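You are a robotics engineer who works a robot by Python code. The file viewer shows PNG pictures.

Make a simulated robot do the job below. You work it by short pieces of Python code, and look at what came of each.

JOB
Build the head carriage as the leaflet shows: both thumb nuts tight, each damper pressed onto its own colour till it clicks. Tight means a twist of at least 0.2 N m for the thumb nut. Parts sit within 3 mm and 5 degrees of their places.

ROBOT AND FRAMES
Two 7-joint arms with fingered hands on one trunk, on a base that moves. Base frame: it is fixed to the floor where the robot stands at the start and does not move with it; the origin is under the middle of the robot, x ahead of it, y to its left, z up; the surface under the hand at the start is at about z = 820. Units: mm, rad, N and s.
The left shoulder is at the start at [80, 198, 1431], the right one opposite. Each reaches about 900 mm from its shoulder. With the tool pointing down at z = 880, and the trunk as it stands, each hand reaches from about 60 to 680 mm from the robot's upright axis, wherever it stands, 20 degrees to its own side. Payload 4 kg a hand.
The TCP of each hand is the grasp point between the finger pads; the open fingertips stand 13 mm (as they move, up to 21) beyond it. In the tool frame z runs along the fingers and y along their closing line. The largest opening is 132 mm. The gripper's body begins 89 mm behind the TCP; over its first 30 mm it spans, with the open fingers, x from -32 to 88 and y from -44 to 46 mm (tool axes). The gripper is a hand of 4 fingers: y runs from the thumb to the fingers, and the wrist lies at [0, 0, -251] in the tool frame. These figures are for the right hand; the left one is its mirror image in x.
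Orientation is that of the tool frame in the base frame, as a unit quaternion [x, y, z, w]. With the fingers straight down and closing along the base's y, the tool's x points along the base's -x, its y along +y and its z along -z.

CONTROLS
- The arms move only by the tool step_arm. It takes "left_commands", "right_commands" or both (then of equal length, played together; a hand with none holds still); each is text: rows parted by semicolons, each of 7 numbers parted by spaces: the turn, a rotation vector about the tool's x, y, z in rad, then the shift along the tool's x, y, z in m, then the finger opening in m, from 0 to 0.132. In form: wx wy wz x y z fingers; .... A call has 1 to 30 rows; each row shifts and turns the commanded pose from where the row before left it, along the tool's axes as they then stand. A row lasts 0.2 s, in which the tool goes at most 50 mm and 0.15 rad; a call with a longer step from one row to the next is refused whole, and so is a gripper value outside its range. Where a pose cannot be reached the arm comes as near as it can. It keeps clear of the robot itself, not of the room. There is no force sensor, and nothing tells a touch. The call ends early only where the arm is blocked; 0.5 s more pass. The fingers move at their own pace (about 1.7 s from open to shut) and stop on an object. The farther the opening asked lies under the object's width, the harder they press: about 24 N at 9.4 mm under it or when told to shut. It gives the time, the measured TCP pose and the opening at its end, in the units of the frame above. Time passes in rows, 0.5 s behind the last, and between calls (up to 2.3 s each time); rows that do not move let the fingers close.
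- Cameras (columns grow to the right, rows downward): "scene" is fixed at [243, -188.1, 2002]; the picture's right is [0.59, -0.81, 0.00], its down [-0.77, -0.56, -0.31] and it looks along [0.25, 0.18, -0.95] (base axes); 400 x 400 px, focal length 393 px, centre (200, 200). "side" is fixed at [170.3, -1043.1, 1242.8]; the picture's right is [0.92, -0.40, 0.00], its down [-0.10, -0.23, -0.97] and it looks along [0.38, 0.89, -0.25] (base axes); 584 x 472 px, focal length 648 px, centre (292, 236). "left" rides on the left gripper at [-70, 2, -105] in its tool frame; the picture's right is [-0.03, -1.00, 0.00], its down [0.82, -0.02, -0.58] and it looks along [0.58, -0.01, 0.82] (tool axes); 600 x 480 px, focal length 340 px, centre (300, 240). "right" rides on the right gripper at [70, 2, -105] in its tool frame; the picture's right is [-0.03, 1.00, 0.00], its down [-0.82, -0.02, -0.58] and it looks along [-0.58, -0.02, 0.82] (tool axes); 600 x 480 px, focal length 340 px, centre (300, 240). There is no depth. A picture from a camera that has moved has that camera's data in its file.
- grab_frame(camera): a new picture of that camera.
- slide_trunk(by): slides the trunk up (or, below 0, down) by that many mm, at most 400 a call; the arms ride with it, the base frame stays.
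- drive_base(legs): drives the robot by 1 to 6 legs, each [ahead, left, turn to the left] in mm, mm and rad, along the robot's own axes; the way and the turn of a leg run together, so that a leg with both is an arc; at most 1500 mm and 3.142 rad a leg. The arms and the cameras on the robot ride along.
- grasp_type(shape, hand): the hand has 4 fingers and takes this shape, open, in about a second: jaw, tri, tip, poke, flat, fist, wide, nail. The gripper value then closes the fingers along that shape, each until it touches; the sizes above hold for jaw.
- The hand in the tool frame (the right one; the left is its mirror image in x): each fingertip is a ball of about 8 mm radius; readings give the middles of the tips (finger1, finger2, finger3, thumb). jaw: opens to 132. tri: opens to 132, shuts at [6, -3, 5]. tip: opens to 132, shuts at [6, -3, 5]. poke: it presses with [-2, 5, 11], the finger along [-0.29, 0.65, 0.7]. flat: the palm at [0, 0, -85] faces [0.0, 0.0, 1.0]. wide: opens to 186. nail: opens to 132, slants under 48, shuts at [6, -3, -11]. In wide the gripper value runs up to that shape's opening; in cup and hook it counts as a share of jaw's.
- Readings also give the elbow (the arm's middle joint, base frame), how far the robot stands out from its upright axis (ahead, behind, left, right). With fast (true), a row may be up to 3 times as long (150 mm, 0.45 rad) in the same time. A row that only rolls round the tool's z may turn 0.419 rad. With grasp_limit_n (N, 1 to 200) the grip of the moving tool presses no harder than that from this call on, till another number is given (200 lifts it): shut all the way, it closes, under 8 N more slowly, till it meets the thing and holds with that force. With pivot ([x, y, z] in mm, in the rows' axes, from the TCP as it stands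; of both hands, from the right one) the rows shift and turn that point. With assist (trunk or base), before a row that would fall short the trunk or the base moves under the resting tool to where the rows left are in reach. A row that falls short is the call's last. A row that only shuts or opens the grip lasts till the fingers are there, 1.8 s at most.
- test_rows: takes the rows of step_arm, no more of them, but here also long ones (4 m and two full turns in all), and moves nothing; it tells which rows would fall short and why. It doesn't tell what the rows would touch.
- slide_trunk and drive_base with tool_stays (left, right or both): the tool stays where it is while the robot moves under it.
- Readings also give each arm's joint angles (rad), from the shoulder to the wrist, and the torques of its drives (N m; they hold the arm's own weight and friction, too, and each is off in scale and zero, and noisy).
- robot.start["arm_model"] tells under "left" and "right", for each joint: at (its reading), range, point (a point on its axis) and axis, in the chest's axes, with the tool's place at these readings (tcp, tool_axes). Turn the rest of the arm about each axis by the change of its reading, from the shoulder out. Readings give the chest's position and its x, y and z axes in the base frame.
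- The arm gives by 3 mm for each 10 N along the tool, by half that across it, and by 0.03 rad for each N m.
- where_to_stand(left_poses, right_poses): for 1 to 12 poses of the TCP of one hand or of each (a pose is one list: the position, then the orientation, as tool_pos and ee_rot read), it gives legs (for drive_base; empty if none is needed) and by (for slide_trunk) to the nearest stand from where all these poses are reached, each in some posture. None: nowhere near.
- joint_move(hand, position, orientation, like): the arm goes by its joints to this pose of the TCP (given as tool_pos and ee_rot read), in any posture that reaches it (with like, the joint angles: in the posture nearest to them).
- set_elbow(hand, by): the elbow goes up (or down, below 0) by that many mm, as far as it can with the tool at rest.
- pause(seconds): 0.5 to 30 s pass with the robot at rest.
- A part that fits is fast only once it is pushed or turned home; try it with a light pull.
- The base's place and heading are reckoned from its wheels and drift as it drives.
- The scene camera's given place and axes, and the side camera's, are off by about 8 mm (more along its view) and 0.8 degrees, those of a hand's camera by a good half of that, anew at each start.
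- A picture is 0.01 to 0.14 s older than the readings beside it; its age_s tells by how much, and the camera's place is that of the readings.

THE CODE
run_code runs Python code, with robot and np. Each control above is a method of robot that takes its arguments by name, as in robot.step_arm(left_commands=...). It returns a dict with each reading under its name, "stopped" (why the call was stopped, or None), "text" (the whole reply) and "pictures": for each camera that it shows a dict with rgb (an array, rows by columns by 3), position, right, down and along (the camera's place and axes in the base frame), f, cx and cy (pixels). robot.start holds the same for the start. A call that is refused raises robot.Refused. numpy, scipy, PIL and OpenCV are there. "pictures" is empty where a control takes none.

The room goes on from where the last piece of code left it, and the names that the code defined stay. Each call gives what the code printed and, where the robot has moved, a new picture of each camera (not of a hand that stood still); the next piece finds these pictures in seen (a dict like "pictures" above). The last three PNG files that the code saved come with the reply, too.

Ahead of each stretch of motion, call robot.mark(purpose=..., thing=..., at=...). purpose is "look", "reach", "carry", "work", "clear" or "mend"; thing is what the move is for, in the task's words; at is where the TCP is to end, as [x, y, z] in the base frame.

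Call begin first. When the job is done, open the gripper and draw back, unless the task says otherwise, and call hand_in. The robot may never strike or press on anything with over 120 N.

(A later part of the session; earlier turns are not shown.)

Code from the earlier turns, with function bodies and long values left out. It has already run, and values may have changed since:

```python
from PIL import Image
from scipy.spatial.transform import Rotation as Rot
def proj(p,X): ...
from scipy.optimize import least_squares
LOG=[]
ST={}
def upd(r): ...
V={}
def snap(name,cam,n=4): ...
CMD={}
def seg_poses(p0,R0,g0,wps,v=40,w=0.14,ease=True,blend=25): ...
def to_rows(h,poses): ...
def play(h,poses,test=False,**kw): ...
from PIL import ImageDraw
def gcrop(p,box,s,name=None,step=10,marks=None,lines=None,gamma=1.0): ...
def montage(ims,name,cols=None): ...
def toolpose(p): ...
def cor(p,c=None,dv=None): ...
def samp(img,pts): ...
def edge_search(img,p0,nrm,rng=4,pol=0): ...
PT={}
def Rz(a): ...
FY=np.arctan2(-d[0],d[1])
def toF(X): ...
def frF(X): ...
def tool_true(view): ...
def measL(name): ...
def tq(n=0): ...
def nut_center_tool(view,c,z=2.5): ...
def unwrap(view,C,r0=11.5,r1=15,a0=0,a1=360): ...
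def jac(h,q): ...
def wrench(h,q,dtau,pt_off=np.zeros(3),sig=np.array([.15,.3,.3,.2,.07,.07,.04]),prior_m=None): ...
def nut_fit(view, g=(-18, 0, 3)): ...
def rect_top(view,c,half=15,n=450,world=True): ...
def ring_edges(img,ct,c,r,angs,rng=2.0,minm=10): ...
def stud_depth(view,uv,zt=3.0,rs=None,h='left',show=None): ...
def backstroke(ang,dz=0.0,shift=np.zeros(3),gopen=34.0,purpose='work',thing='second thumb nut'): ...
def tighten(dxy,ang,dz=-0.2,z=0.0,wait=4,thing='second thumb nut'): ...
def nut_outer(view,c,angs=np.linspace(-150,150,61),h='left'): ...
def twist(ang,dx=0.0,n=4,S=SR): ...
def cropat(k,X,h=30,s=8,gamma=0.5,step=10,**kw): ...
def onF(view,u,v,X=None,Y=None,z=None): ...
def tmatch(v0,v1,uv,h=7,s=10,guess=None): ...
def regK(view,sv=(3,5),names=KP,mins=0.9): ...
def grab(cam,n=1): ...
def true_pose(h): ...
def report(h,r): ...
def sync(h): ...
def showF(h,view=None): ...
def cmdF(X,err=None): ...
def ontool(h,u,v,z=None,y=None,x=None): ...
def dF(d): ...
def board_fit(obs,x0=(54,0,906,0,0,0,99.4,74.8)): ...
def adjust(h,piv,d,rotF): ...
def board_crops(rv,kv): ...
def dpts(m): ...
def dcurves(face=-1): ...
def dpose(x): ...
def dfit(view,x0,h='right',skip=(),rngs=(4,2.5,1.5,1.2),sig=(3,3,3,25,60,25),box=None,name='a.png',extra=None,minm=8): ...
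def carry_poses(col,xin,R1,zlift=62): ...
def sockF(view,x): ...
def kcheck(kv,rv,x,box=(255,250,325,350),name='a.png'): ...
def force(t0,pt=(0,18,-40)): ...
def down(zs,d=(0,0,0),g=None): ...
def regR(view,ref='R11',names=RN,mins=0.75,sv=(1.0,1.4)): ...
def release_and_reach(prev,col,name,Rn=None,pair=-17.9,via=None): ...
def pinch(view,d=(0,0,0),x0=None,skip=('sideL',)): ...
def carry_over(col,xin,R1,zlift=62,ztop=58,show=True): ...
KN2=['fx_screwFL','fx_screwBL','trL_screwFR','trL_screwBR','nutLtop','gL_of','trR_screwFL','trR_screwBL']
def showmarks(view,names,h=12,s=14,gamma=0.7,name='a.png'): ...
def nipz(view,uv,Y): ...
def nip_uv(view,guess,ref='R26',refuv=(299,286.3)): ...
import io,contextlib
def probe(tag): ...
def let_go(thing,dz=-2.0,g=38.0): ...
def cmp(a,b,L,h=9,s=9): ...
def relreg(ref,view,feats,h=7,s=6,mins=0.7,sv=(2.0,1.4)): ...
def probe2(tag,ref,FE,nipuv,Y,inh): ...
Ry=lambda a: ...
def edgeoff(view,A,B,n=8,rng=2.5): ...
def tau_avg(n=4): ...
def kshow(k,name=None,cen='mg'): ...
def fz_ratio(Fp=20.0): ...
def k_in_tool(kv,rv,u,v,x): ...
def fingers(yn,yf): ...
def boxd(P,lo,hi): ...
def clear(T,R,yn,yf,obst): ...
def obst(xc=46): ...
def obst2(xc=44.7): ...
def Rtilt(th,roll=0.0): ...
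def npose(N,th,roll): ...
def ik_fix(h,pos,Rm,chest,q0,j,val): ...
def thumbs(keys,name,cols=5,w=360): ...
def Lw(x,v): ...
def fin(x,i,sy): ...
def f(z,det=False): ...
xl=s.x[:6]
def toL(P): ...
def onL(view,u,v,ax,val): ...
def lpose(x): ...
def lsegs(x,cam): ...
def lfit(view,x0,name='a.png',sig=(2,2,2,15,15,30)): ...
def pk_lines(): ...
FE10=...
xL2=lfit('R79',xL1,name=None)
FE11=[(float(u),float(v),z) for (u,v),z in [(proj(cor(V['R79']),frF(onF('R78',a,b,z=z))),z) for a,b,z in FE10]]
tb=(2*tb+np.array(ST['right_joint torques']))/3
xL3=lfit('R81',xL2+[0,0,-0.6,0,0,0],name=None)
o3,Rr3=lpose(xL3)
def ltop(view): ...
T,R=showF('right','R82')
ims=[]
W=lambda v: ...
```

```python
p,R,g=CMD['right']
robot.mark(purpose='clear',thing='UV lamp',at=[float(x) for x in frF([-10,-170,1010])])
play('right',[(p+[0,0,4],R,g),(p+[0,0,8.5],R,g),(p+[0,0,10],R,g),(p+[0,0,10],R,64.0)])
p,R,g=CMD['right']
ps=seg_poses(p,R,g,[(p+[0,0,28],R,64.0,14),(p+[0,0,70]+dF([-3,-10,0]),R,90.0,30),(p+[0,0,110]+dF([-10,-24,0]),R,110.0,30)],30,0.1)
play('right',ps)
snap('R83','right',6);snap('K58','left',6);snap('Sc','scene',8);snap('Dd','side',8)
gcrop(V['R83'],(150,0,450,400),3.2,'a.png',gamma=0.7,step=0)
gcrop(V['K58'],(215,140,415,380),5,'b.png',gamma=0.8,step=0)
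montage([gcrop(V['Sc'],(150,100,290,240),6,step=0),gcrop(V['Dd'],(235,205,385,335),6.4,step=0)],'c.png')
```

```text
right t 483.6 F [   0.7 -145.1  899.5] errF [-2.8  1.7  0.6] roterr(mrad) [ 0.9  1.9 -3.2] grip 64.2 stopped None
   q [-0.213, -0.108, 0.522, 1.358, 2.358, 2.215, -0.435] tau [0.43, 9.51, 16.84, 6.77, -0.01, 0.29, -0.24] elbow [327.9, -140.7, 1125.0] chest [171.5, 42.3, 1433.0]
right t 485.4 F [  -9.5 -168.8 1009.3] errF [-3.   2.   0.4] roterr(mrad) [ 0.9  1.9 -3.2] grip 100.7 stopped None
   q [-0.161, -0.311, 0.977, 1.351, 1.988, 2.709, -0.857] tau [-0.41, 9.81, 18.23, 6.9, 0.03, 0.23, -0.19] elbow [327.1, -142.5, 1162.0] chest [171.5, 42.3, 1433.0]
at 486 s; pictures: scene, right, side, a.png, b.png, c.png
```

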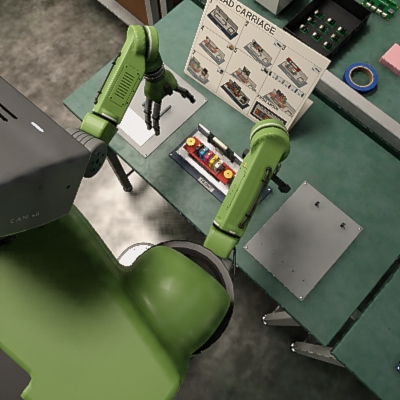

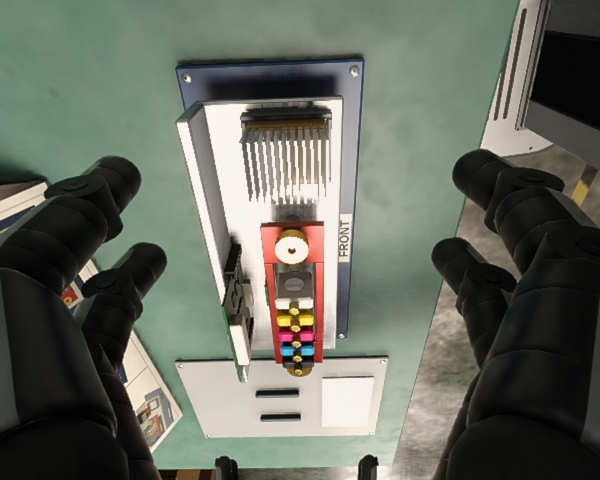

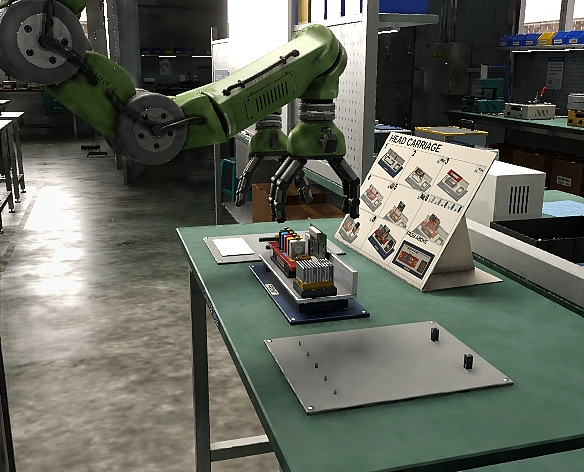

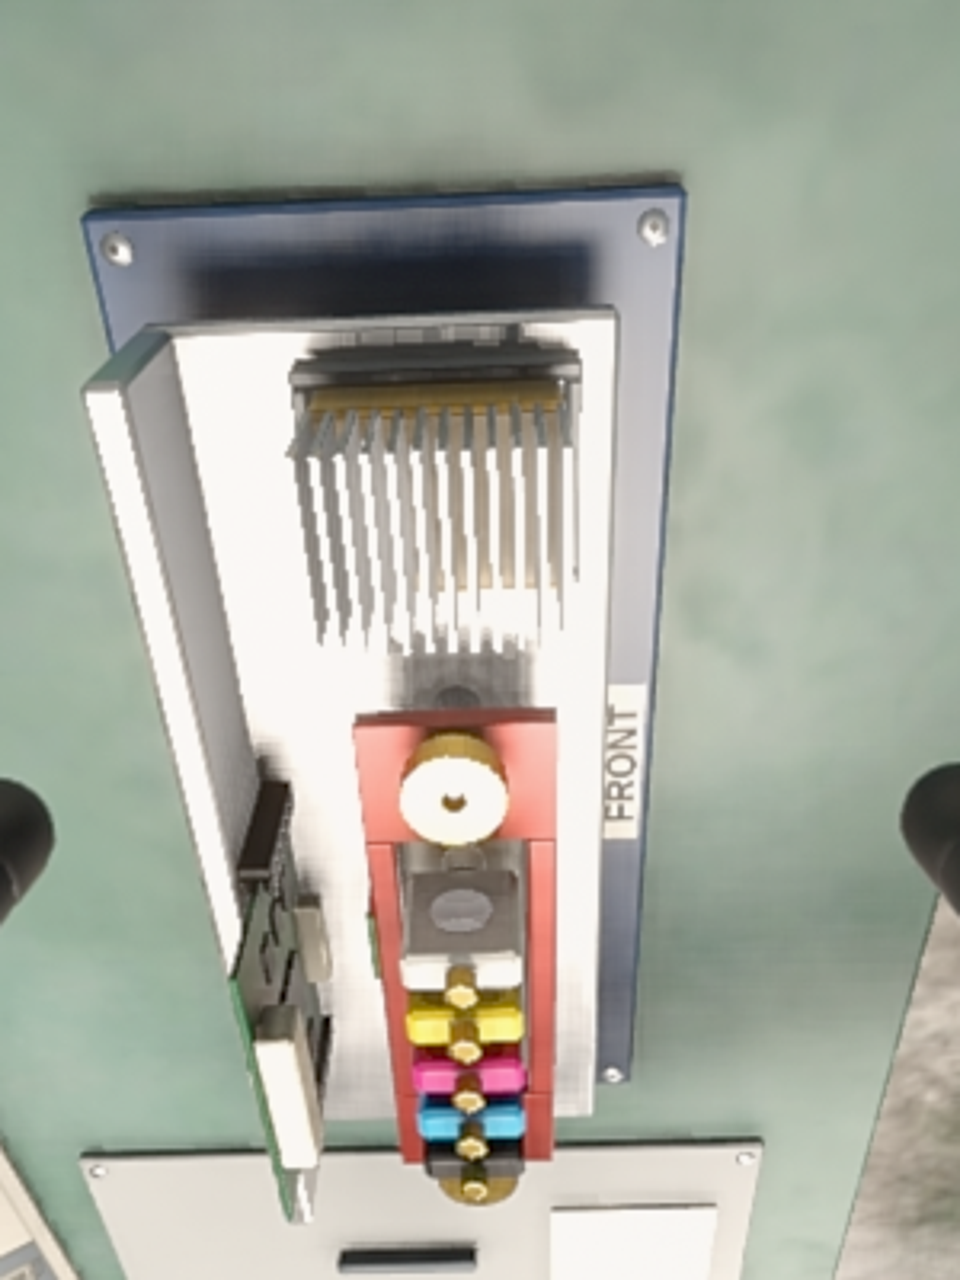

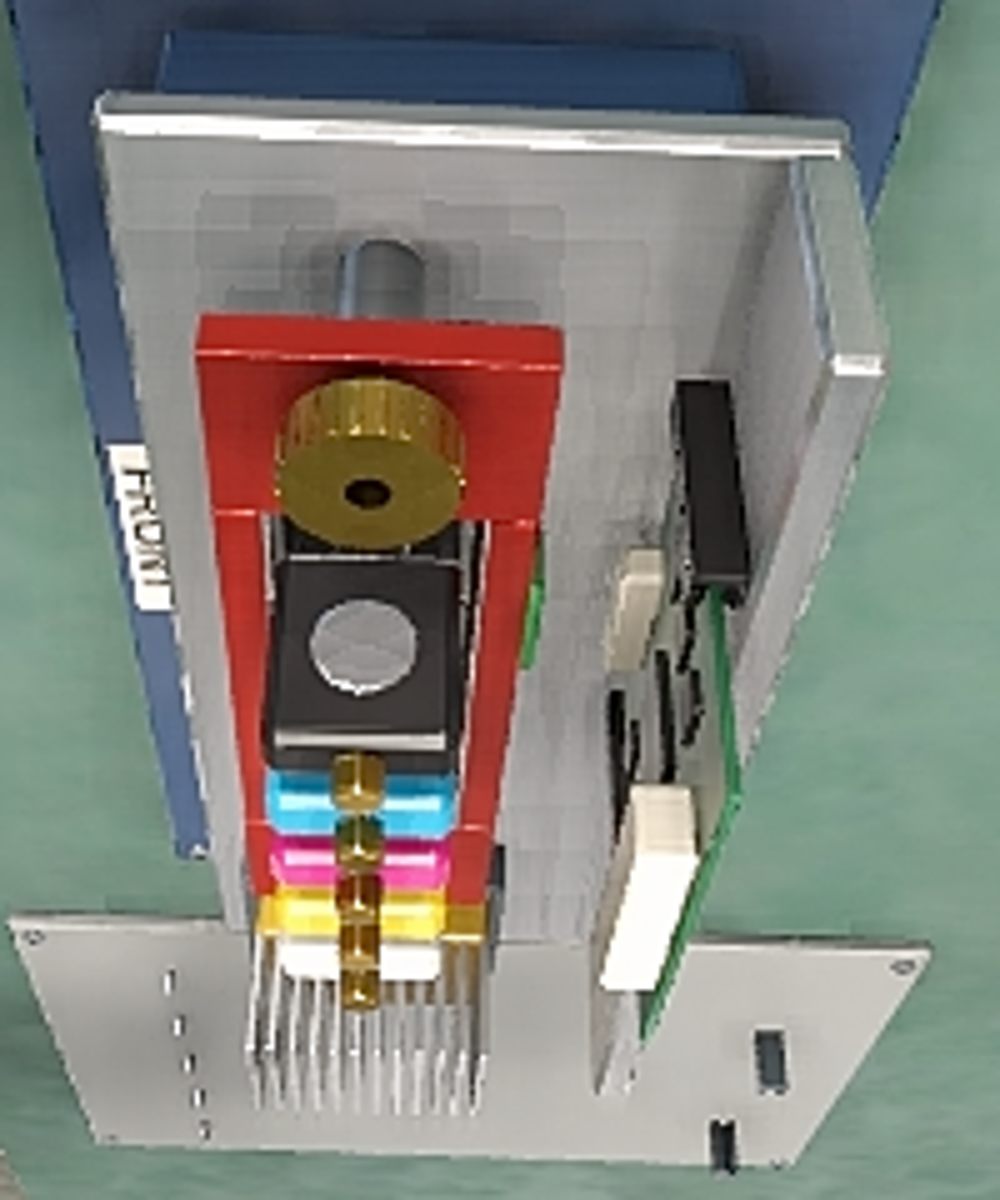

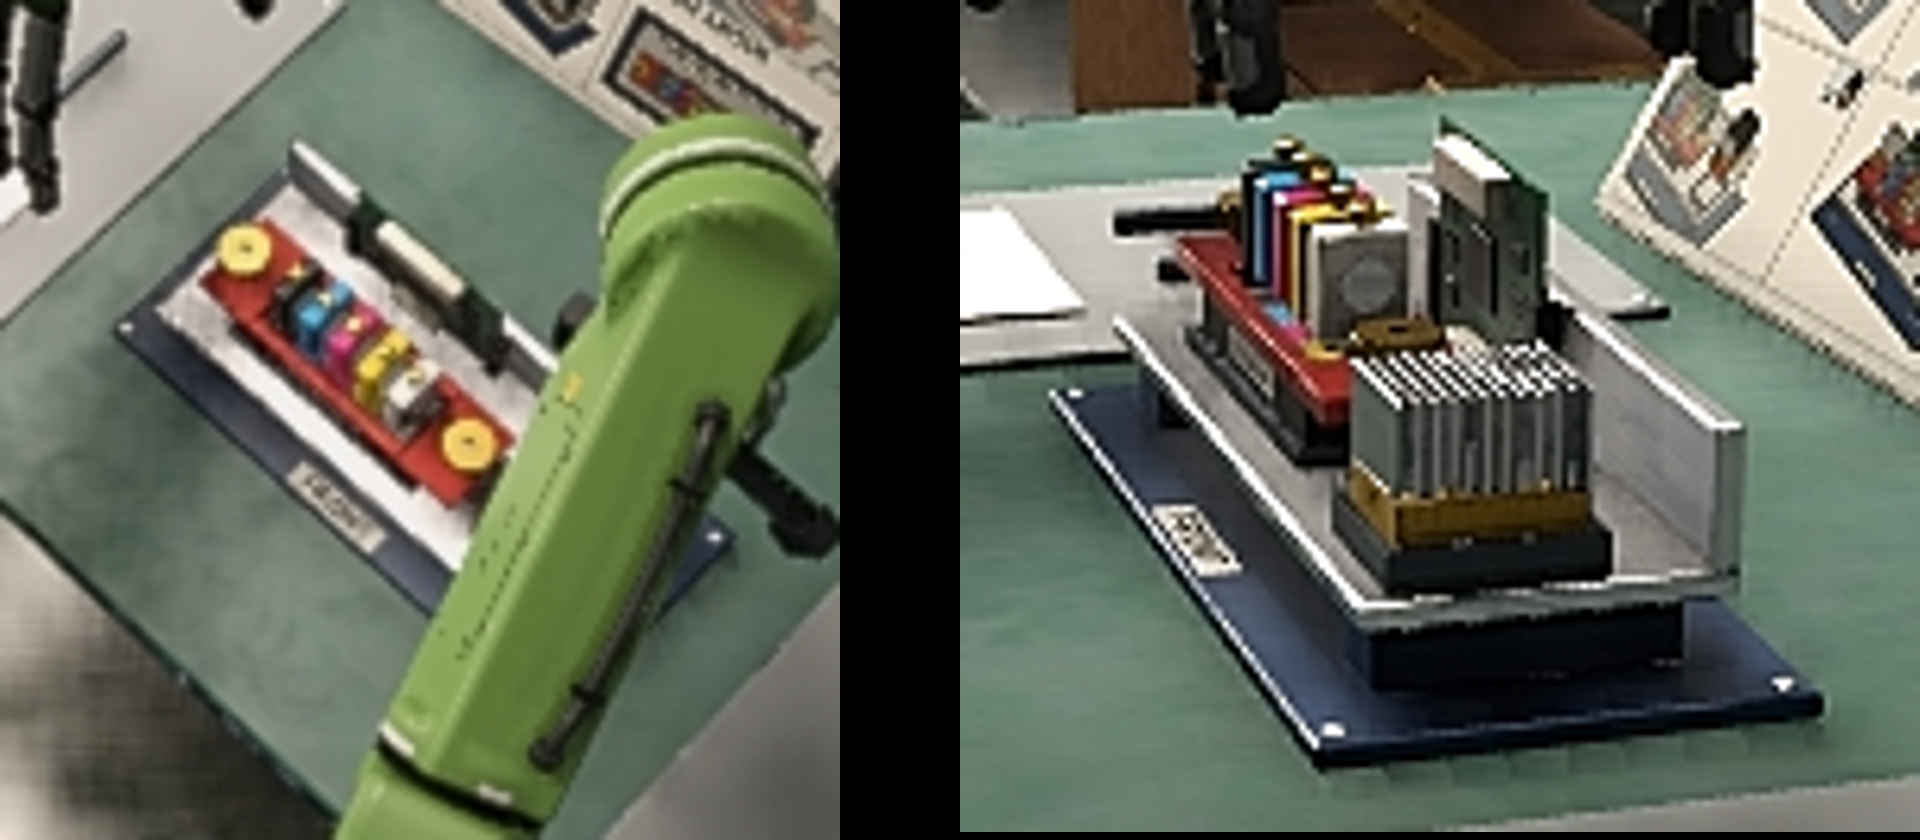

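```python
montage([kshow('K58')]+[gcrop(V[k],(325,240,375,350),7.2,step=0,gamma=0.8) for k in('K39','K58')],'a.png')
cmp('Db','Dd',[('base',(318,283)),('front',(301,284)),('pocket',(334,292))],4,3)
for r in LOG[:82]:
    try:
        p=np.array(r['left_tool_pos']);R=Rot.from_quat(r['left_ee_rot']).as_matrix();yaw=np.arctan2(R[1,0],R[0,0])
        print(r['clock'],toF(p).round(0),'yaw %.2f'%yaw,'tilt %.2f'%np.arccos(-R[2,2]),r['left_gripper_width'],r['left_joint angles'][-1],r['left_joint torques'])
    except Exception as e: print(r.get('clock'),'-')
```

```text
12 -0.33] 0.93 | 
0.0 [-270.   -2.  987.] yaw -3.14 tilt 0.00 132.0 -2.267 [0.03, 5.67, 10.19, 6.98, 0.05, 0.0, 0.08]
2.8 [-10.  72. 987.] yaw 3.14 tilt 0.01 132.0 -2.271 [-0.4, 5.33, 10.44, 6.95, -0.06, 0.06, 0.12]
5.3 [-25. 282. 971.] yaw 3.04 tilt 0.01 132.0 -2.925 [0.32, 6.07, 10.89, 7.04, 0.1, -0.03, 0.08]
6.5 [-69. 281. 883.] yaw 3.06 tilt 0.01 132.0 -2.756 [0.06, 4.31, 9.46, 7.3, 0.03, -0.08, 0.13]
7.3 [-86. 256. 873.] yaw 3.04 tilt 0.01 132.0 -2.707 [0.47, 3.86, 8.73, 6.78, 0.11, 0.06, 0.02]
9.3 [-86. 258. 847.] yaw 3.03 tilt 0.01 121.7 -2.681 [-0.44, 3.05, 8.36, 7.29, -0.06, -0.11, 0.11]
10.6 [-81. 242. 900.] yaw 3.03 tilt 0.00 120.7 -2.737 [-0.46, 3.02, 9.19, 7.49, -0.03, -0.03, 0.11]
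13.1 [ -3.  -0. 929.] yaw 3.03 tilt 0.01 120.7 -2.016 [-0.14, 8.07, 10.49, 7.23, 0.09, -0.12, 0.13]
14.6 [  2.  -2. 891.] yaw 3.02 tilt 0.00 120.3 -1.929 [0.61, 7.49, 10.62, 7.65, 0.08, -0.1, 0.05]
16.0 [  1.  -0. 879.] yaw 3.02 tilt 0.00 120.5 -1.899 [-1.02, 6.65, 9.79, 7.06, 0.45, 0.24, 0.06]
18.6 [  5.   4. 951.] yaw 3.02 tilt 0.00 130.9 -2.101 [0.14, 7.81, 10.51, 6.75, -0.07, 0.05, 0.01]
21.7 [  8. 281. 916.] yaw -1.73 tilt 0.16 59.9 -1.234 [-0.38, 6.18, 9.29, 7.51, 0.0, -0.18, 0.12]
23.5 [ 21. 279. 847.] yaw -1.73 tilt 0.15 63.6 -1.08 [-0.41, 5.82, 6.28, 4.79, 0.1, -0.2, -0.01]
25.3 [ 23. 280. 844.] yaw -1.73 tilt 0.10 47.1 -1.08 [0.25, 7.34, 7.86, 5.69, -0.01, -0.31, 0.06]
26.5 [ 22. 279. 863.] yaw -1.73 tilt 0.10 42.6 -1.119 [-0.32, 8.4, 10.15, 7.46, 0.0, -0.06, 0.05]
29.3 [ 46. 282. 852.] yaw -1.70 tilt 0.07 61.9 -1.093 [0.22, 10.42, 10.1, 7.15, -0.03, -0.05, 0.08]
31.1 [ 42. 281. 843.] yaw -1.69 tilt 0.00 46.2 -1.051 [0.07, 10.44, 10.0, 7.07, 0.08, -0.1, 0.13]
34.1 [ -1.   1. 916.] yaw -1.70 tilt 0.00 45.8 -0.485 [0.48, 7.27, 9.56, 7.8, 0.01, -0.11, 0.07]
35.0 [  1.  -0. 908.] yaw -1.70 tilt 0.00 45.8 -0.459 [-0.3, 7.7, 9.76, 7.71, 0.03, -0.09, 0.12]
36.1 [  2.   1. 900.] yaw -1.70 tilt 0.00 45.8 -0.436 [0.39, 8.09, 9.52, 7.43, 0.04, -0.1, 0.1]
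37.3 [  3.  -0. 887.] yaw -1.70 tilt 0.00 45.8 -0.398 [0.29, 7.4, 8.28, 5.89, 0.05, -0.09, 0.07]
39.5 [  3.   0. 926.] yaw -1.70 tilt 0.00 55.0 -0.518 [0.07, 8.04, 9.54, 6.75, -0.11, 0.04, 0.05]
42.8 [163. 112. 985.] yaw -0.06 tilt 0.51 130.8 1.129 [-0.69, 9.95, 9.8, 7.0, -0.12, -0.36, 0.05]
43.7 [163. 111. 985.] yaw -0.05 tilt 0.51 131.5 1.129 [-0.09, 9.53, 9.34, 7.32, -0.08, -0.46, 0.06]
46.8 [105. 253. 883.] yaw 1.36 tilt 0.00 37.5 2.019 [-0.33, 13.09, 9.83, 6.67, 0.02, -0.09, 0.05]
49.6 [108. 254. 843.] yaw 1.36 tilt 0.01 0.0 2.131 [-0.01, 13.34, 9.76, 6.91, 0.06, -0.04, 0.09]
50.7 [109. 254. 861.] yaw 1.36 tilt 0.01 0.0 2.084 [0.23, 12.5, 10.17, 7.2, -0.03, 0.1, 0.03]
53.8 [  1. -79. 914.] yaw 1.28 tilt 0.00 0.0 2.641 [0.47, 10.23, 9.04, 7.02, 0.11, -0.08, 0.11]
54.9 [  4. -78. 909.] yaw 1.28 tilt 0.10 0.0 2.55 [0.47, 11.31, 9.5, 6.79, 0.08, -0.02, 0.11]
56.1 [  3. -78. 905.] yaw 1.28 tilt 0.10 0.0 2.569 [0.29, 9.64, 7.85, 5.68, -0.02, -0.06, 0.11]
61.1 [  0. -78. 905.] yaw -1.77 tilt 0.10 0.0 -0.209 [0.91, 8.22, 9.05, 6.48, -0.83, -0.56, 0.0]
65.5 [  3. -77. 904.] yaw 1.85 tilt 0.01 0.0 -2.904 [0.56, 7.98, 9.38, 6.1, -0.23, 0.02, 0.06]
66.2 [  2. -77. 905.] yaw 1.86 tilt 0.01 0.0 -2.908 [0.43, 8.27, 11.51, 7.89, -0.53, 0.43, 0.06]
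70.5 [  1. -76. 908.] yaw 1.33 tilt 0.00 19.7 2.712 [0.47, 9.76, 8.73, 6.84, 0.17, -0.07, 0.11]
74.8 [  1. -79. 903.] yaw 1.91 tilt 0.01 0.0 -2.861 [1.14, 9.22, 11.15, 7.21, -0.51, -0.76, 0.02]
78.8 [  1. -78. 903.] yaw 1.41 tilt 0.01 19.6 2.803 [0.01, 9.87, 9.06, 6.92, 0.07, -0.05, 0.05]
83.7 [  1. -77. 903.] yaw 1.91 tilt 0.00 0.0 -2.847 [0.16, 10.19, 11.77, 7.62, -0.02, -0.35, 0.06]
87.8 [  2. -77. 904.] yaw 1.42 tilt 0.01 18.6 2.805 [0.6, 10.4, 9.03, 6.59, 0.01, 0.07, 0.07]
92.1 [ -0. -79. 903.] yaw 1.91 tilt 0.01 0.0 -2.861 [0.42, 10.14, 11.69, 8.01, 0.01, -0.48, 0.08]
96.2 [  2. -78. 902.] yaw 1.42 tilt 0.00 18.9 2.813 [0.2, 9.46, 9.09, 7.2, 0.05, -0.01, 0.09]
100.2 [ -0. -79. 902.] yaw 1.91 tilt 0.01 0.1 -2.843 [0.56, 10.55, 11.49, 7.61, 0.02, -0.44, 0.03]
104.3 [  1. -79. 902.] yaw 1.41 tilt 0.00 19.7 2.82 [-0.12, 7.49, 6.67, 5.43, 0.0, 0.19, 0.09]
108.6 [  1. -77. 902.] yaw 1.91 tilt 0.01 0.0 -2.857 [0.34, 6.95, 9.28, 6.05, -0.17, -0.2, -0.02]
112.7 [  4. -78. 903.] yaw 1.40 tilt 0.01 17.5 2.805 [-1.23, 3.9, 5.06, 4.05, 0.85, 1.53, 0.16]
116.6 [  2. -79. 900.] yaw 1.91 tilt 0.01 0.0 -2.85 [-0.25, 6.03, 7.31, 4.63, 0.48, 0.63, -0.03]
120.7 [  3. -79. 902.] yaw 1.40 tilt 0.01 17.8 2.812 [-0.78, 2.4, 2.98, 2.82, 1.1, 1.8, 0.25]
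122.2 [  2. -78. 930.] yaw 1.41 tilt 0.01 22.0 2.702 [0.0, 10.2, 8.82, 6.59, 0.05, 0.0, 0.1]
125.6 [ 96. 343. 868.] yaw 1.85 tilt 0.01 22.1 2.393 [-0.2, 13.26, 10.34, 7.18, 0.02, -0.06, 0.09]
128.2 [ 97. 341. 842.] yaw 2.06 tilt 0.01 0.2 2.66 [0.12, 14.65, 9.85, 7.06, 0.11, -0.08, 0.11]
129.3 [ 98. 341. 862.] yaw 2.06 tilt 0.00 0.2 2.611 [0.67, 14.35, 10.64, 7.05, -0.05, 0.06, 0.06]
132.0 [  3.  78. 916.] yaw 1.84 tilt 0.00 0.2 2.742 [0.57, 6.74, 8.3, 7.27, 0.11, -0.05, 0.05]
132.9 [  1.  77. 913.] yaw 1.83 tilt 0.00 0.2 2.752 [0.24, 6.88, 8.08, 7.13, 0.1, -0.05, 0.1]
134.5 [  1.  79. 906.] yaw 1.83 tilt 0.00 0.2 2.775 [0.35, 6.35, 7.83, 6.94, -0.19, 0.09, 0.05]
138.0 [  2.  78. 906.] yaw 2.39 tilt 0.00 0.2 -2.787 [-0.67, 4.9, 9.08, 5.59, 0.78, 0.55, 0.04]
138.6 [  2.  79. 907.] yaw 2.39 tilt 0.00 0.2 -2.794 [-0.04, 5.08, 10.16, 7.42, 0.25, 0.71, 0.05]
142.7 [  1.  79. 907.] yaw 1.90 tilt 0.00 18.7 2.831 [0.08, 7.61, 7.76, 6.65, -0.01, 0.03, 0.07]
146.9 [  1.  79. 905.] yaw 2.39 tilt 0.00 0.1 -2.801 [-1.28, 6.11, 10.38, 6.87, 0.63, 0.37, 0.03]
150.9 [  2.  78. 906.] yaw 1.90 tilt 0.01 19.1 2.826 [-0.55, 7.03, 8.01, 6.53, 0.05, -0.03, 0.1]
155.2 [  2.  77. 905.] yaw 2.40 tilt 0.00 0.0 -2.791 [-0.01, 6.63, 9.82, 7.15, 0.35, -0.08, -0.01]
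159.6 [  2.  77. 905.] yaw 1.90 tilt 0.00 17.6 2.836 [0.0, 6.94, 8.23, 6.95, 0.11, -0.05, 0.06]
163.6 [  2.  78. 906.] yaw 2.40 tilt 0.00 0.1 -2.789 [-0.49, 6.62, 10.12, 7.0, 0.35, 0.27, -0.02]
167.8 [  2.  78. 906.] yaw 1.90 tilt 0.00 17.6 2.838 [-0.19, 6.97, 8.3, 6.92, 0.01, 0.0, 0.02]
172.3 [  2.  78. 904.] yaw 2.40 tilt 0.00 0.0 -2.786 [-0.16, 7.4, 11.22, 7.5, 0.19, -0.06, 0.02]
176.5 [  4.  78. 904.] yaw 1.90 tilt 0.00 17.2 2.838 [0.12, 6.73, 8.22, 7.17, 0.11, -0.09, 0.04]
179.1 [ -5.  93. 904.] yaw 1.89 tilt 0.00 15.8 2.787 [0.01, 6.84, 7.88, 6.83, 0.01, 0.11, 0.05]
181.6 [ 15.  91. 904.] yaw 0.60 tilt 0.00 13.7 1.527 [0.14, 8.53, 9.16, 7.33, 0.01, -0.1, 0.01]
184.0 [ 19.  70. 902.] yaw -0.60 tilt 0.00 13.5 0.412 [-0.14, 8.59, 9.71, 7.5, 0.04, 0.05, 0.01]
189.3 [ -7.  95. 904.] yaw 1.90 tilt 0.00 34.6 2.793 [-0.21, 7.07, 7.78, 6.66, 0.08, -0.06, 0.12]
194.9 [ 14.  70. 903.] yaw -0.60 tilt 0.01 14.2 0.405 [-1.2, 12.25, 12.65, 8.7, 0.79, -0.53, -0.04]
200.8 [ -7.  94. 904.] yaw 1.90 tilt 0.00 33.6 2.794 [-0.36, 6.19, 7.67, 7.02, 0.12, -0.06, 0.1]
206.7 [  4.  70. 902.] yaw -0.59 tilt 0.01 0.1 0.419 [0.47, 19.63, 17.13, 10.93, -0.65, -4.43, -0.32]
211.2 [ 14.  90. 904.] yaw 0.60 tilt 0.00 35.5 1.529 [0.15, 7.0, 8.39, 6.78, 0.05, 0.04, 0.08]
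214.3 [ 18.  86. 903.] yaw 0.33 tilt 0.00 12.9 1.271 [-1.04, 7.82, 9.13, 7.06, 0.59, 0.28, -0.35]
218.4 [ 18. -71. 904.] yaw 0.26 tilt 0.00 41.1 1.628 [0.62, 10.26, 9.22, 7.35, 0.14, -0.07, 0.1]
221.7 [ 18. -79. 903.] yaw -0.14 tilt 0.00 12.9 1.264 [-0.86, 10.09, 9.79, 7.49, 0.22, -0.04, -0.18]
222.7 [ 14. -81. 902.] yaw -0.39 tilt 0.01 13.0 1.03 [0.45, 14.44, 12.23, 8.38, -0.47, -1.74, 0.01]
225.3 [ 19. -73. 903.] yaw 0.16 tilt 0.00 34.5 1.539 [0.03, 10.64, 9.53, 6.4, -0.01, 0.1, 0.05]
228.6 [ 20. -76. 902.] yaw -0.05 tilt 0.00 13.1 1.353 [-0.62, 11.01, 10.26, 7.72, 0.47, 0.04, -0.09]
229.1 [ 20. -77. 902.] yaw -0.05 tilt 0.00 13.1 1.353 [-0.91, 11.11, 10.32, 7.39, 0.53, 0.13, -0.11]
229.6 [ 20. -77. 902.] yaw -0.05 tilt 0.00 13.1 1.353 [-0.79, 11.03, 10.2, 7.48, 0.52, 0.18, -0.08]
230.1 [ 20. -77. 902.] yaw -0.05 tilt 0.00 13.1 1.353 [-0.89, 11.02, 10.4, 7.4, 0.51, 0.16, -0.1]
230.6 [ 20. -77. 902.] yaw -0.05 tilt 0.00 13.1 1.353 [-0.98, 10.96, 10.0, 7.4, 0.49, 0.16, -0.07]
at 486 s; pictures: a.png
```

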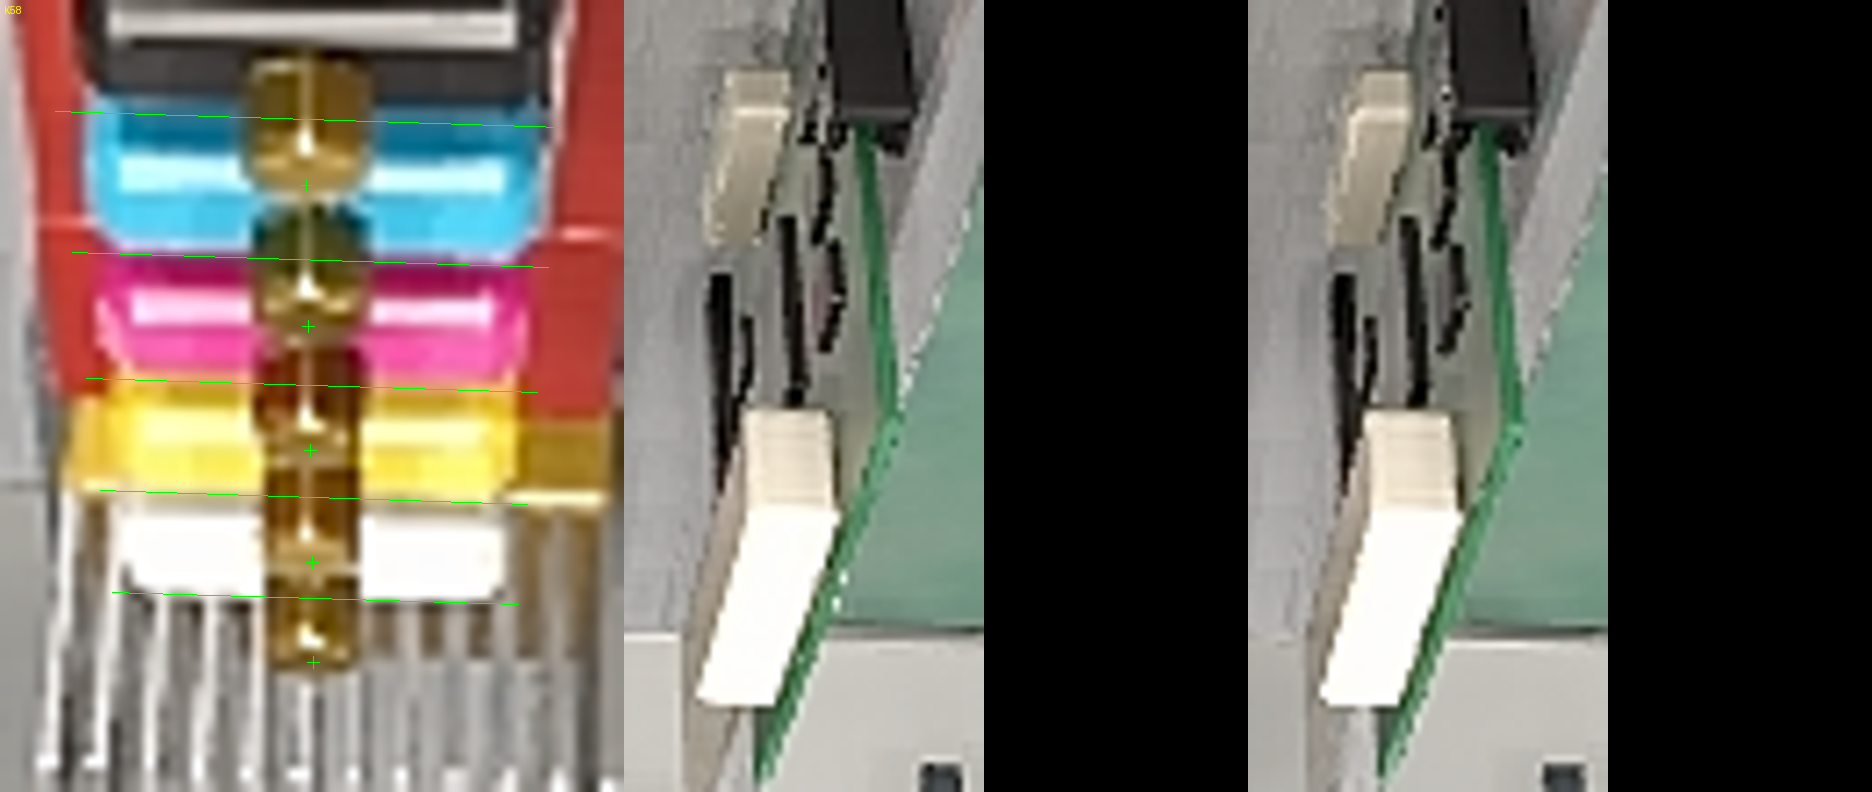

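```python
byt={r['clock']:r for r in LOG if 'left_joint torques' in r}
tq=lambda t:np.array(byt[t]['left_joint torques'])
def nut_w(ts,base,nut,prior=None):
    r=byt[ts[0]];q=r['left_joint angles'];T=np.array(r['left_tool_pos']);
    off=frF(nut)-T
    d=np.mean([tq(t) for t in ts],0)-base
    W,sd=wrench('left',q,d,off,prior_m=prior);print(ts,'off',off.round(0),'dtau',d.round(2),'F',W[:3].round(1),'M',W[3:].round(2),'sd',sd[3:].round(2))
free7=[tq(t)[6] for t in(2.8,5.3,6.5,7.3,10.6,13.1,18.6,34.1,35.0,39.5,46.8,50.7,53.8,70.5,78.8,87.8,122.2,125.6,129.3,132.0,132.9,179.1,181.6,184.0,189.3,200.8,211.2,218.4,225.3)]
print('free q7 torque',np.mean(free7).round(3),np.std(free7).round(3))
b=(tq(218.4)+tq(225.3))/2;b[6]=np.mean(free7)
for pr in(None,0.2):
    nut_w([221.7],b,[0.2,-77.7,898],pr);nut_w([222.7],b,[0.2,-77.7,898],pr);nut_w([228.6,229.1,229.6,230.1,230.6],b,[0.2,-77.7,898],pr)
b=tq(211.2).copy();b[6]=np.mean(free7);nut_w([214.3],b,[0.6,79,898],0.2)
ims=[]
for k in ['M8','M9','M10','M11','M12','M13']:
    c=proj(cor(V[k]),PT['nutRtop']);u,v=int(c[0]),int(c[1]);im=gcrop(V[k],(u-70,v-60,u+70,v+50),4.3,step=0,gamma=0.7);ImageDraw.Draw(im).text((4,4),k,fill=(255,255,0));ims.append(im)
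montage(ims,'a.png',3)
```

```text
free q7 torque 0.075 0.037
[221.7] off [-18.   3.  -5.] dtau [-1.18 -0.36  0.41  0.62  0.16 -0.06 -0.26] F [-4.2  0.3  1.7] M [-0.15 -1.02 -0.26] sd [0.24 0.26 0.04]
[222.7] off [-13.   5.  -4.] dtau [ 0.12  3.99  2.86  1.51 -0.53 -1.76 -0.07] F [ 6.8 -5.  -1.4] M [ 0.22 -0.43 -0.1 ] sd [0.24 0.26 0.04]
[228.6, 229.1, 229.6, 230.1, 230.6] off [-20.   1.  -4.] dtau [-1.16  0.58  0.86  0.6   0.44  0.12 -0.17] F [-2.  -1.7  1.7] M [ 0.05 -0.36 -0.2 ] sd [0.23 0.26 0.04]
[221.7] off [-18.   3.  -5.] dtau [-1.18 -0.36  0.41  0.62  0.16 -0.06 -0.26] F [-2.2 -0.8  1.3] M [ 0.15 -0.44 -0.29] sd [0.14 0.15 0.04]
[222.7] off [-13.   5.  -4.] dtau [ 0.12  3.99  2.86  1.51 -0.53 -1.76 -0.07] F [ 7.4 -5.1 -1.6] M [ 0.21 -0.25 -0.1 ] sd [0.14 0.15 0.04]
[228.6, 229.1, 229.6, 230.1, 230.6] off [-20.   1.  -4.] dtau [-1.16  0.58  0.86  0.6   0.44  0.12 -0.17] F [-1.3 -2.   1.5] M [ 0.11 -0.18 -0.21] sd [0.14 0.15 0.04]
[214.3] off [-18.  -5.  -5.] dtau [-1.19  0.82  0.74  0.28  0.54  0.24 -0.43] F [-0.4 -2.1  2.2] M [ 0.14  0.14 -0.46] sd [0.12 0.17 0.04]
at 486 s; pictures: a.png
```

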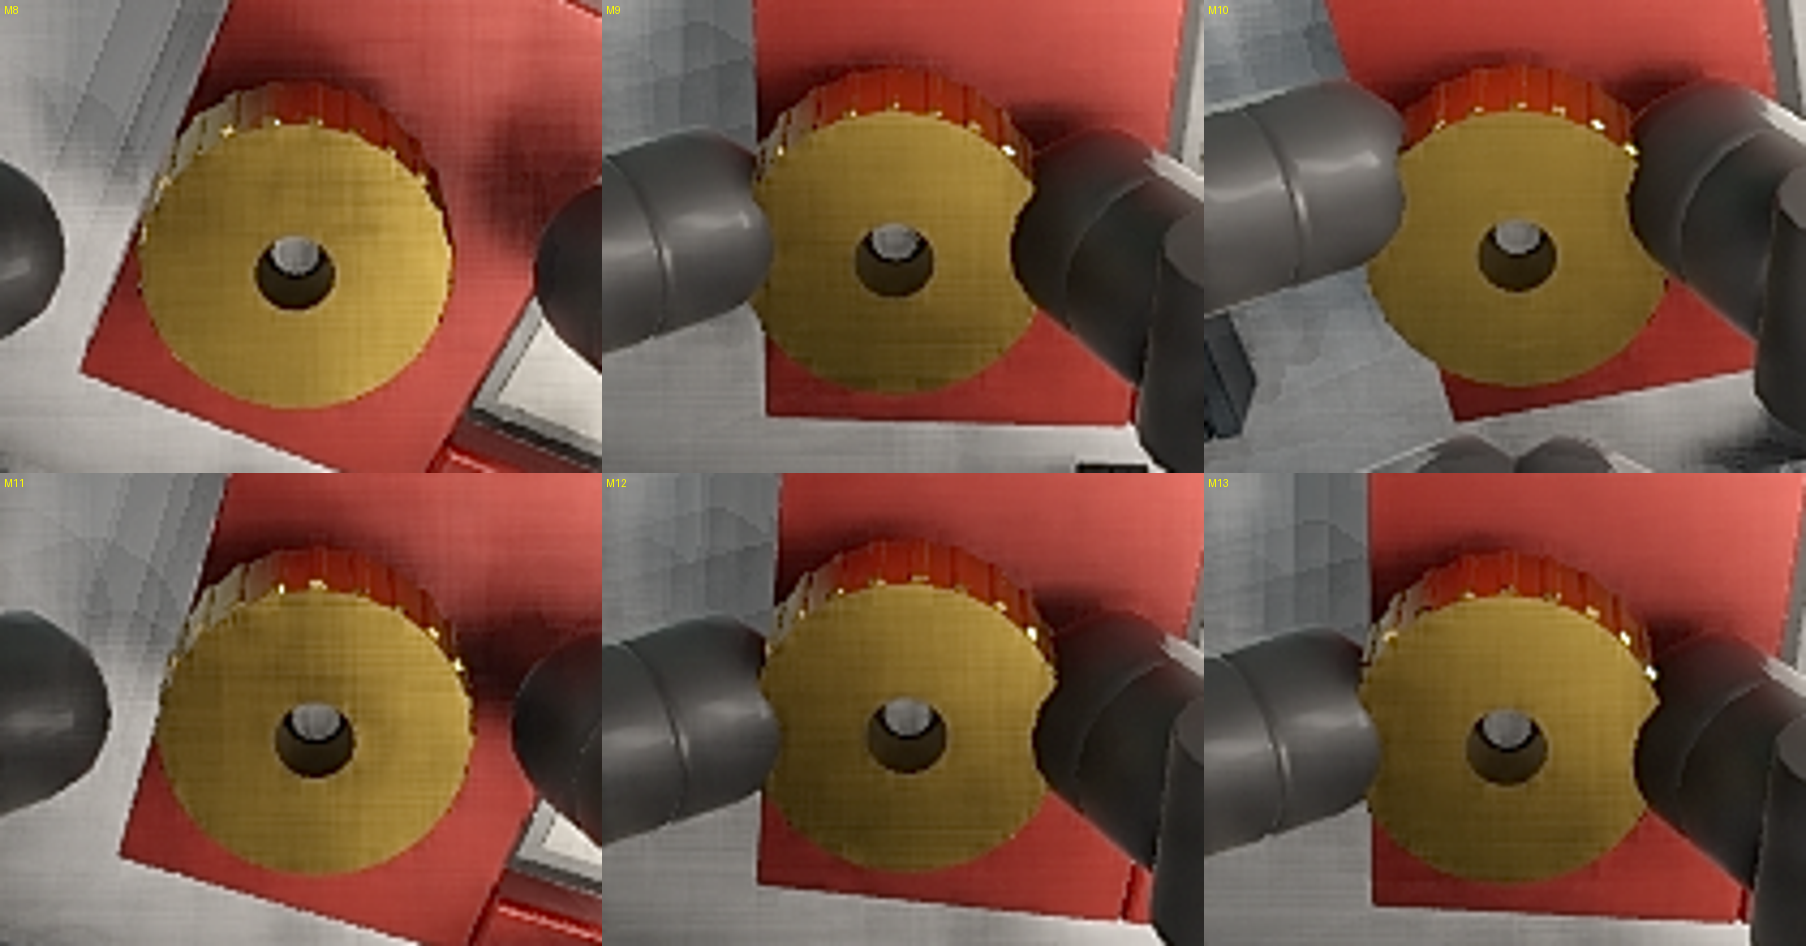

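```python
import matplotlib
def nut_unwrap(view,c0,R_=11.9,name=None):
    cam=cor(V[view]);img=V[view]['rgb'].astype(float)
    # centre from the hole
    C=onF(view,*c0,z=901.8);a=np.radians(np.arange(90,270,0.25))
    zs=np.linspace(901.8,894,40);out=np.zeros((len(zs),len(a),3))
    for i,z in enumerate(zs):
        P=np.array([frF([C[0]+R_*np.cos(t),C[1]+R_*np.sin(t),z]) for t in a]);out[i]=samp(img,proj(cam,P))
    return out,C
def hole(view):
    c=proj(cor(V[view]),PT['nutRtop']);img=V[view]['rgb'].astype(float);best=None
    cam=cor(V[view]);a=np.radians(np.arange(0,360,10))
    C=toF(PT['nutRtop']).copy()
    for it in range(4):
        P=np.array([frF([C[0]+3.05*np.cos(t),C[1]+3.05*np.sin(t),901.8]) for t in a]);uv=proj(cam,P);cc=uv.mean(0);E=[]
        for q in uv:
            n=(q-cc)/np.linalg.norm(q-cc);e,m=edge_search(img,q,n,3.0 if it<2 else 1.5,0);E.append(onF(view,*e,z=901.8)[:2])
        E=np.array(E);s=least_squares(lambda x:np.linalg.norm(E-x[:2],axis=1)-x[2],[C[0],C[1],3],loss='cauchy',f_scale=0.15);C[:2]=s.x[:2]
    return proj(cam,frF(C)),s.x[2]
ims=[]
for k in ['M8','M9','M10','M11','M12','M13']:
    c,r=hole(k);
    cam=cor(V[k]);C=onF(k,*c,z=901.8)
    img=V[k]['rgb'].astype(float);E=[]
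    for t in np.radians(np.arange(-40,41,5)):
        q=proj(cam,frF([C[0]+12*np.cos(t),C[1]+12*np.sin(t),901.8]));n=(q-c)/np.linalg.norm(q-c);e,m=edge_search(img,q,n,3,0);E.append(np.linalg.norm(onF(k,*e,z=901.8)[:2]-C[:2]))
    Rn=np.median(E)
    o,C=nut_unwrap(k,c,Rn);print(k,C.round(2),round(r,2),round(Rn,2))
    im=Image.fromarray((255*(o/255)**0.6).astype(np.uint8)).resize((1440,130),Image.BICUBIC);d=ImageDraw.Draw(im);d.text((4,4),k,fill=(255,255,255))
    for t in range(90,271,15): d.line([((t-90)*8,120),((t-90)*8,130)],fill=(0,255,0));d.text(((t-90)*8+2,116),str(t),fill=(0,255,0))
    ims.append(im)
montage(ims,'a.png',1)
```

```text
Traceback (most recent call last):
  File "code258", line 1, in <module>
    import matplotlib
ModuleNotFoundError: No module named 'matplotlib'
at 486 s; pictures: none, as the robot has not moved
```

```python
def nut_unwrap(view,c0,R_=11.9):
    cam=cor(V[view]);img=V[view]['rgb'].astype(float)
    C=onF(view,*c0,z=901.8);a=np.radians(np.arange(90,270,0.25))
    zs=np.linspace(902.6,894,40);out=np.zeros((len(zs),len(a),3))
    for i,z in enumerate(zs):
        P=np.array([frF([C[0]+R_*np.cos(t),C[1]+R_*np.sin(t),z]) for t in a]);out[i]=samp(img,proj(cam,P))
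    return out,C
def hole(view):
    img=V[view]['rgb'].astype(float);cam=cor(V[view]);a=np.radians(np.arange(0,360,10))
    C=toF(PT['nutRtop']).copy()
    for it in range(4):
        P=np.array([frF([C[0]+3.05*np.cos(t),C[1]+3.05*np.sin(t),901.8]) for t in a]);uv=proj(cam,P);cc=uv.mean(0);E=[]
        for q in uv:
            n=(q-cc)/np.linalg.norm(q-cc);e,m=edge_search(img,q,n,3.0 if it<2 else 1.5,0);E.append(onF(view,*e,z=901.8)[:2])
        E=np.array(E);s=least_squares(lambda x:np.linalg.norm(E-x[:2],axis=1)-x[2],[C[0],C[1],3],loss='cauchy',f_scale=0.15);C[:2]=s.x[:2]
    return proj(cam,frF(C)),s.x[2]
ims=[]
for k in ['M8','M9','M10','M11','M12','M13']:
    c,r=hole(k)
    cam=cor(V[k]);C=onF(k,*c,z=901.8)
    img=V[k]['rgb'].astype(float);E=[]
    for t in np.radians(np.arange(-40,41,5)):
        q=proj(cam,frF([C[0]+12*np.cos(t),C[1]+12*np.sin(t),901.8]));n=(q-c)/np.linalg.norm(q-c);e,m=edge_search(img,q,n,3,0);E.append(np.linalg.norm(onF(k,*e,z=901.8)[:2]-C[:2]))
    Rn=np.median(E)
    o,C=nut_unwrap(k,c,Rn);Tl,Rl_=toolpose(V[k]);print(k,C.round(2),round(r,2),round(Rn,2),'hand yaw %.3f'%np.arctan2(Rl_[1,0],Rl_[0,0]))
    im=Image.fromarray((255*(o/255)**0.6).astype(np.uint8)).resize((1440,150),Image.BICUBIC);d=ImageDraw.Draw(im);d.text((4,4),k,fill=(255,255,255))
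    for t in range(90,271,15): d.line([((t-90)*8,140),((t-90)*8,150)],fill=(0,255,0));d.text(((t-90)*8+2,136),str(t),fill=(0,255,0))
    ims.append(im)
montage(ims,'a.png',1)
```

```text
M8 [  1.56 -77.76 901.8 ] 3.38 13.1 hand yaw 0.257
M9 [  0.44 -78.52 901.8 ] 3.35 13.0 hand yaw -0.139
M10 [  0.16 -76.92 901.8 ] 3.35 12.92 hand yaw -0.389
M11 [  0.62 -76.68 901.8 ] 3.33 12.77 hand yaw 0.155
M12 [  0.47 -77.54 901.8 ] 3.33 12.88 hand yaw -0.048
M13 [  1.68 -77.59 901.8 ] 3.4 13.02 hand yaw -0.113
at 486 s; pictures: a.png
```

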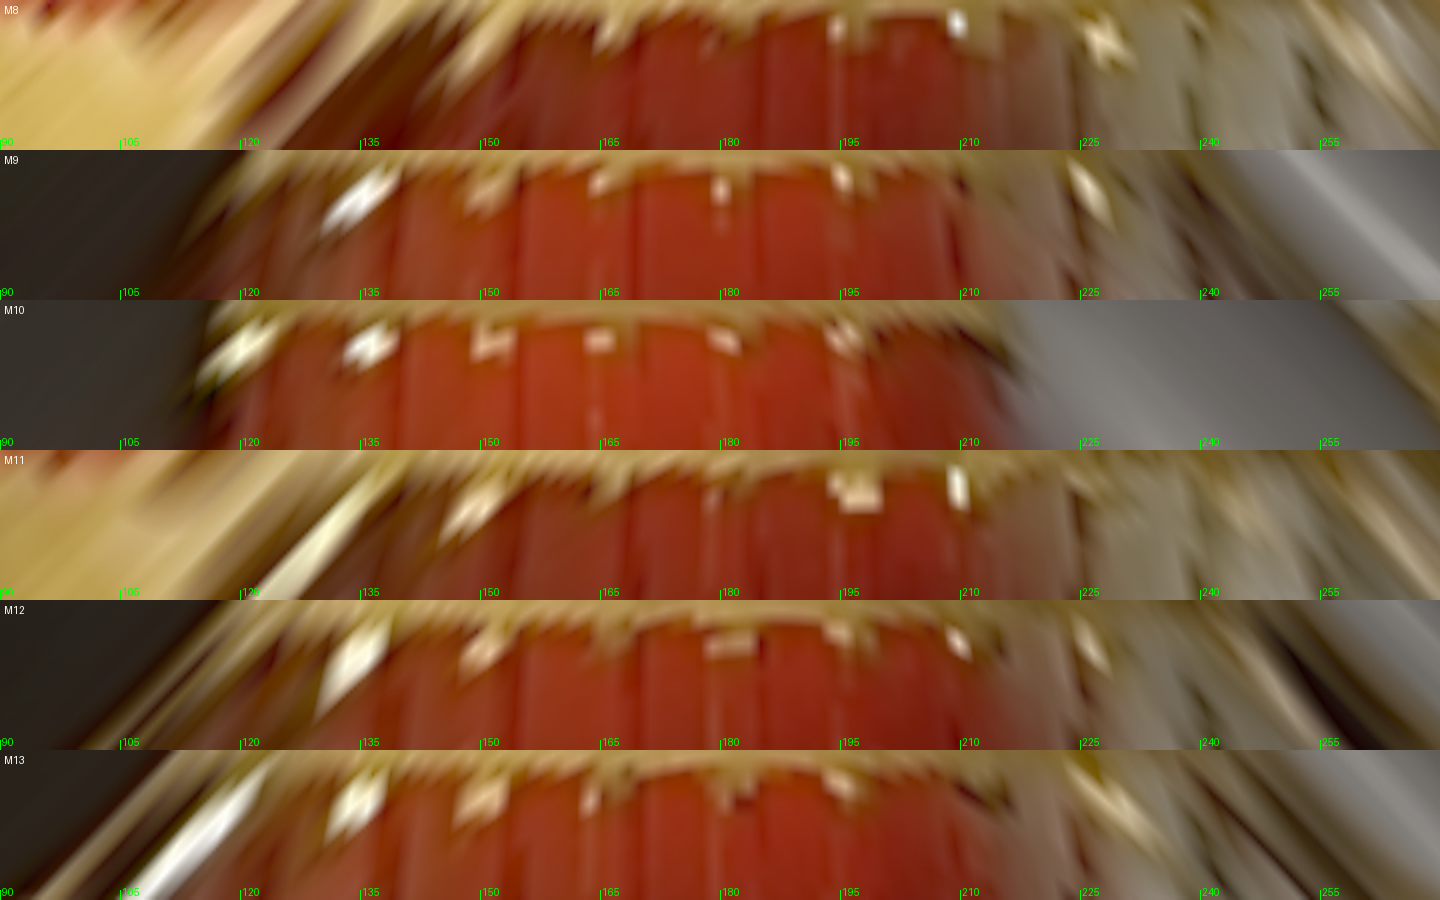

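```python
def lin(h,d,g1,n=5):
    p,R,g=CMD[h];s=[0.1,0.35,0.65,0.9,1.0]
    return [(p+dF(d)*t,R,g+(g1-g)*t) for t in s]
pl=lin('left',np.array([-50,40,70.]),132.0);pr=lin('right',np.array([-55,-50,25.]),132.0)
rl=';'.join(to_rows('left',pl));rr=';'.join(to_rows('right',pr))
t=robot.test_rows(left_commands=rl,right_commands=rr)['text'];print(t)
if 'fall short' not in t:
    robot.mark(purpose='clear',thing='head carriage',at=[float(x) for x in pr[-1][0]])
    r=upd(robot.step_arm(left_commands=rl,right_commands=rr));CMD['left']=list(pl[-1]);CMD['right']=list(pr[-1]);report('left',r);report('right',r)
snap('Se','scene',6);snap('De','side',6)
montage([gcrop(V['Se'],(140,90,300,250),5.2,step=0),gcrop(V['De'],(235,205,385,335),6.4,step=0)],'a.png')
```

```text
every row is in reach
left fingertips at the last pose, as now bent (base frame): [[556.0, 301.0, 1024.0], [552.0, 267.0, 1036.0], [699.0, 248.0, 1034.0], [703.0, 283.0, 1023.0]]
right fingertips at the last pose, as now bent (base frame): [[490.0, -150.0, 1030.0], [495.0, -114.0, 1030.0], [620.0, -131.0, 1030.0], [615.0, -168.0, 1030.0]]
left t 487.5 F [ -44.8  203.4 1033.8] errF [-1.8 -0.5 -1.3] roterr(mrad) [-0.4  0.9  1. ] grip 132.2 stopped None
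   q [0.286, -0.307, 1.23, 1.012, 2.229, 2.784, -1.503] tau [-0.22, 10.25, 11.72, 6.56, 0.28, 0.26, 0.12] elbow [350.0, 265.8, 1199.5] chest [170.1, 41.7, 1432.1]
right t 487.5 F [ -65.7 -219.1 1034.6] errF [-4.2  1.7  0.7] roterr(mrad) [ 0.9  1.9 -3.2] grip 131.3 stopped None
   q [-0.054, -0.759, 1.395, 1.351, 2.056, 2.628, -0.895] tau [-0.97, 5.52, 17.73, 5.93, 0.07, 0.15, -0.16] elbow [260.0, -156.8, 1197.9] chest [170.1, 41.7, 1432.1]
at 488 s; pictures: scene, right, left, side, a.png
```

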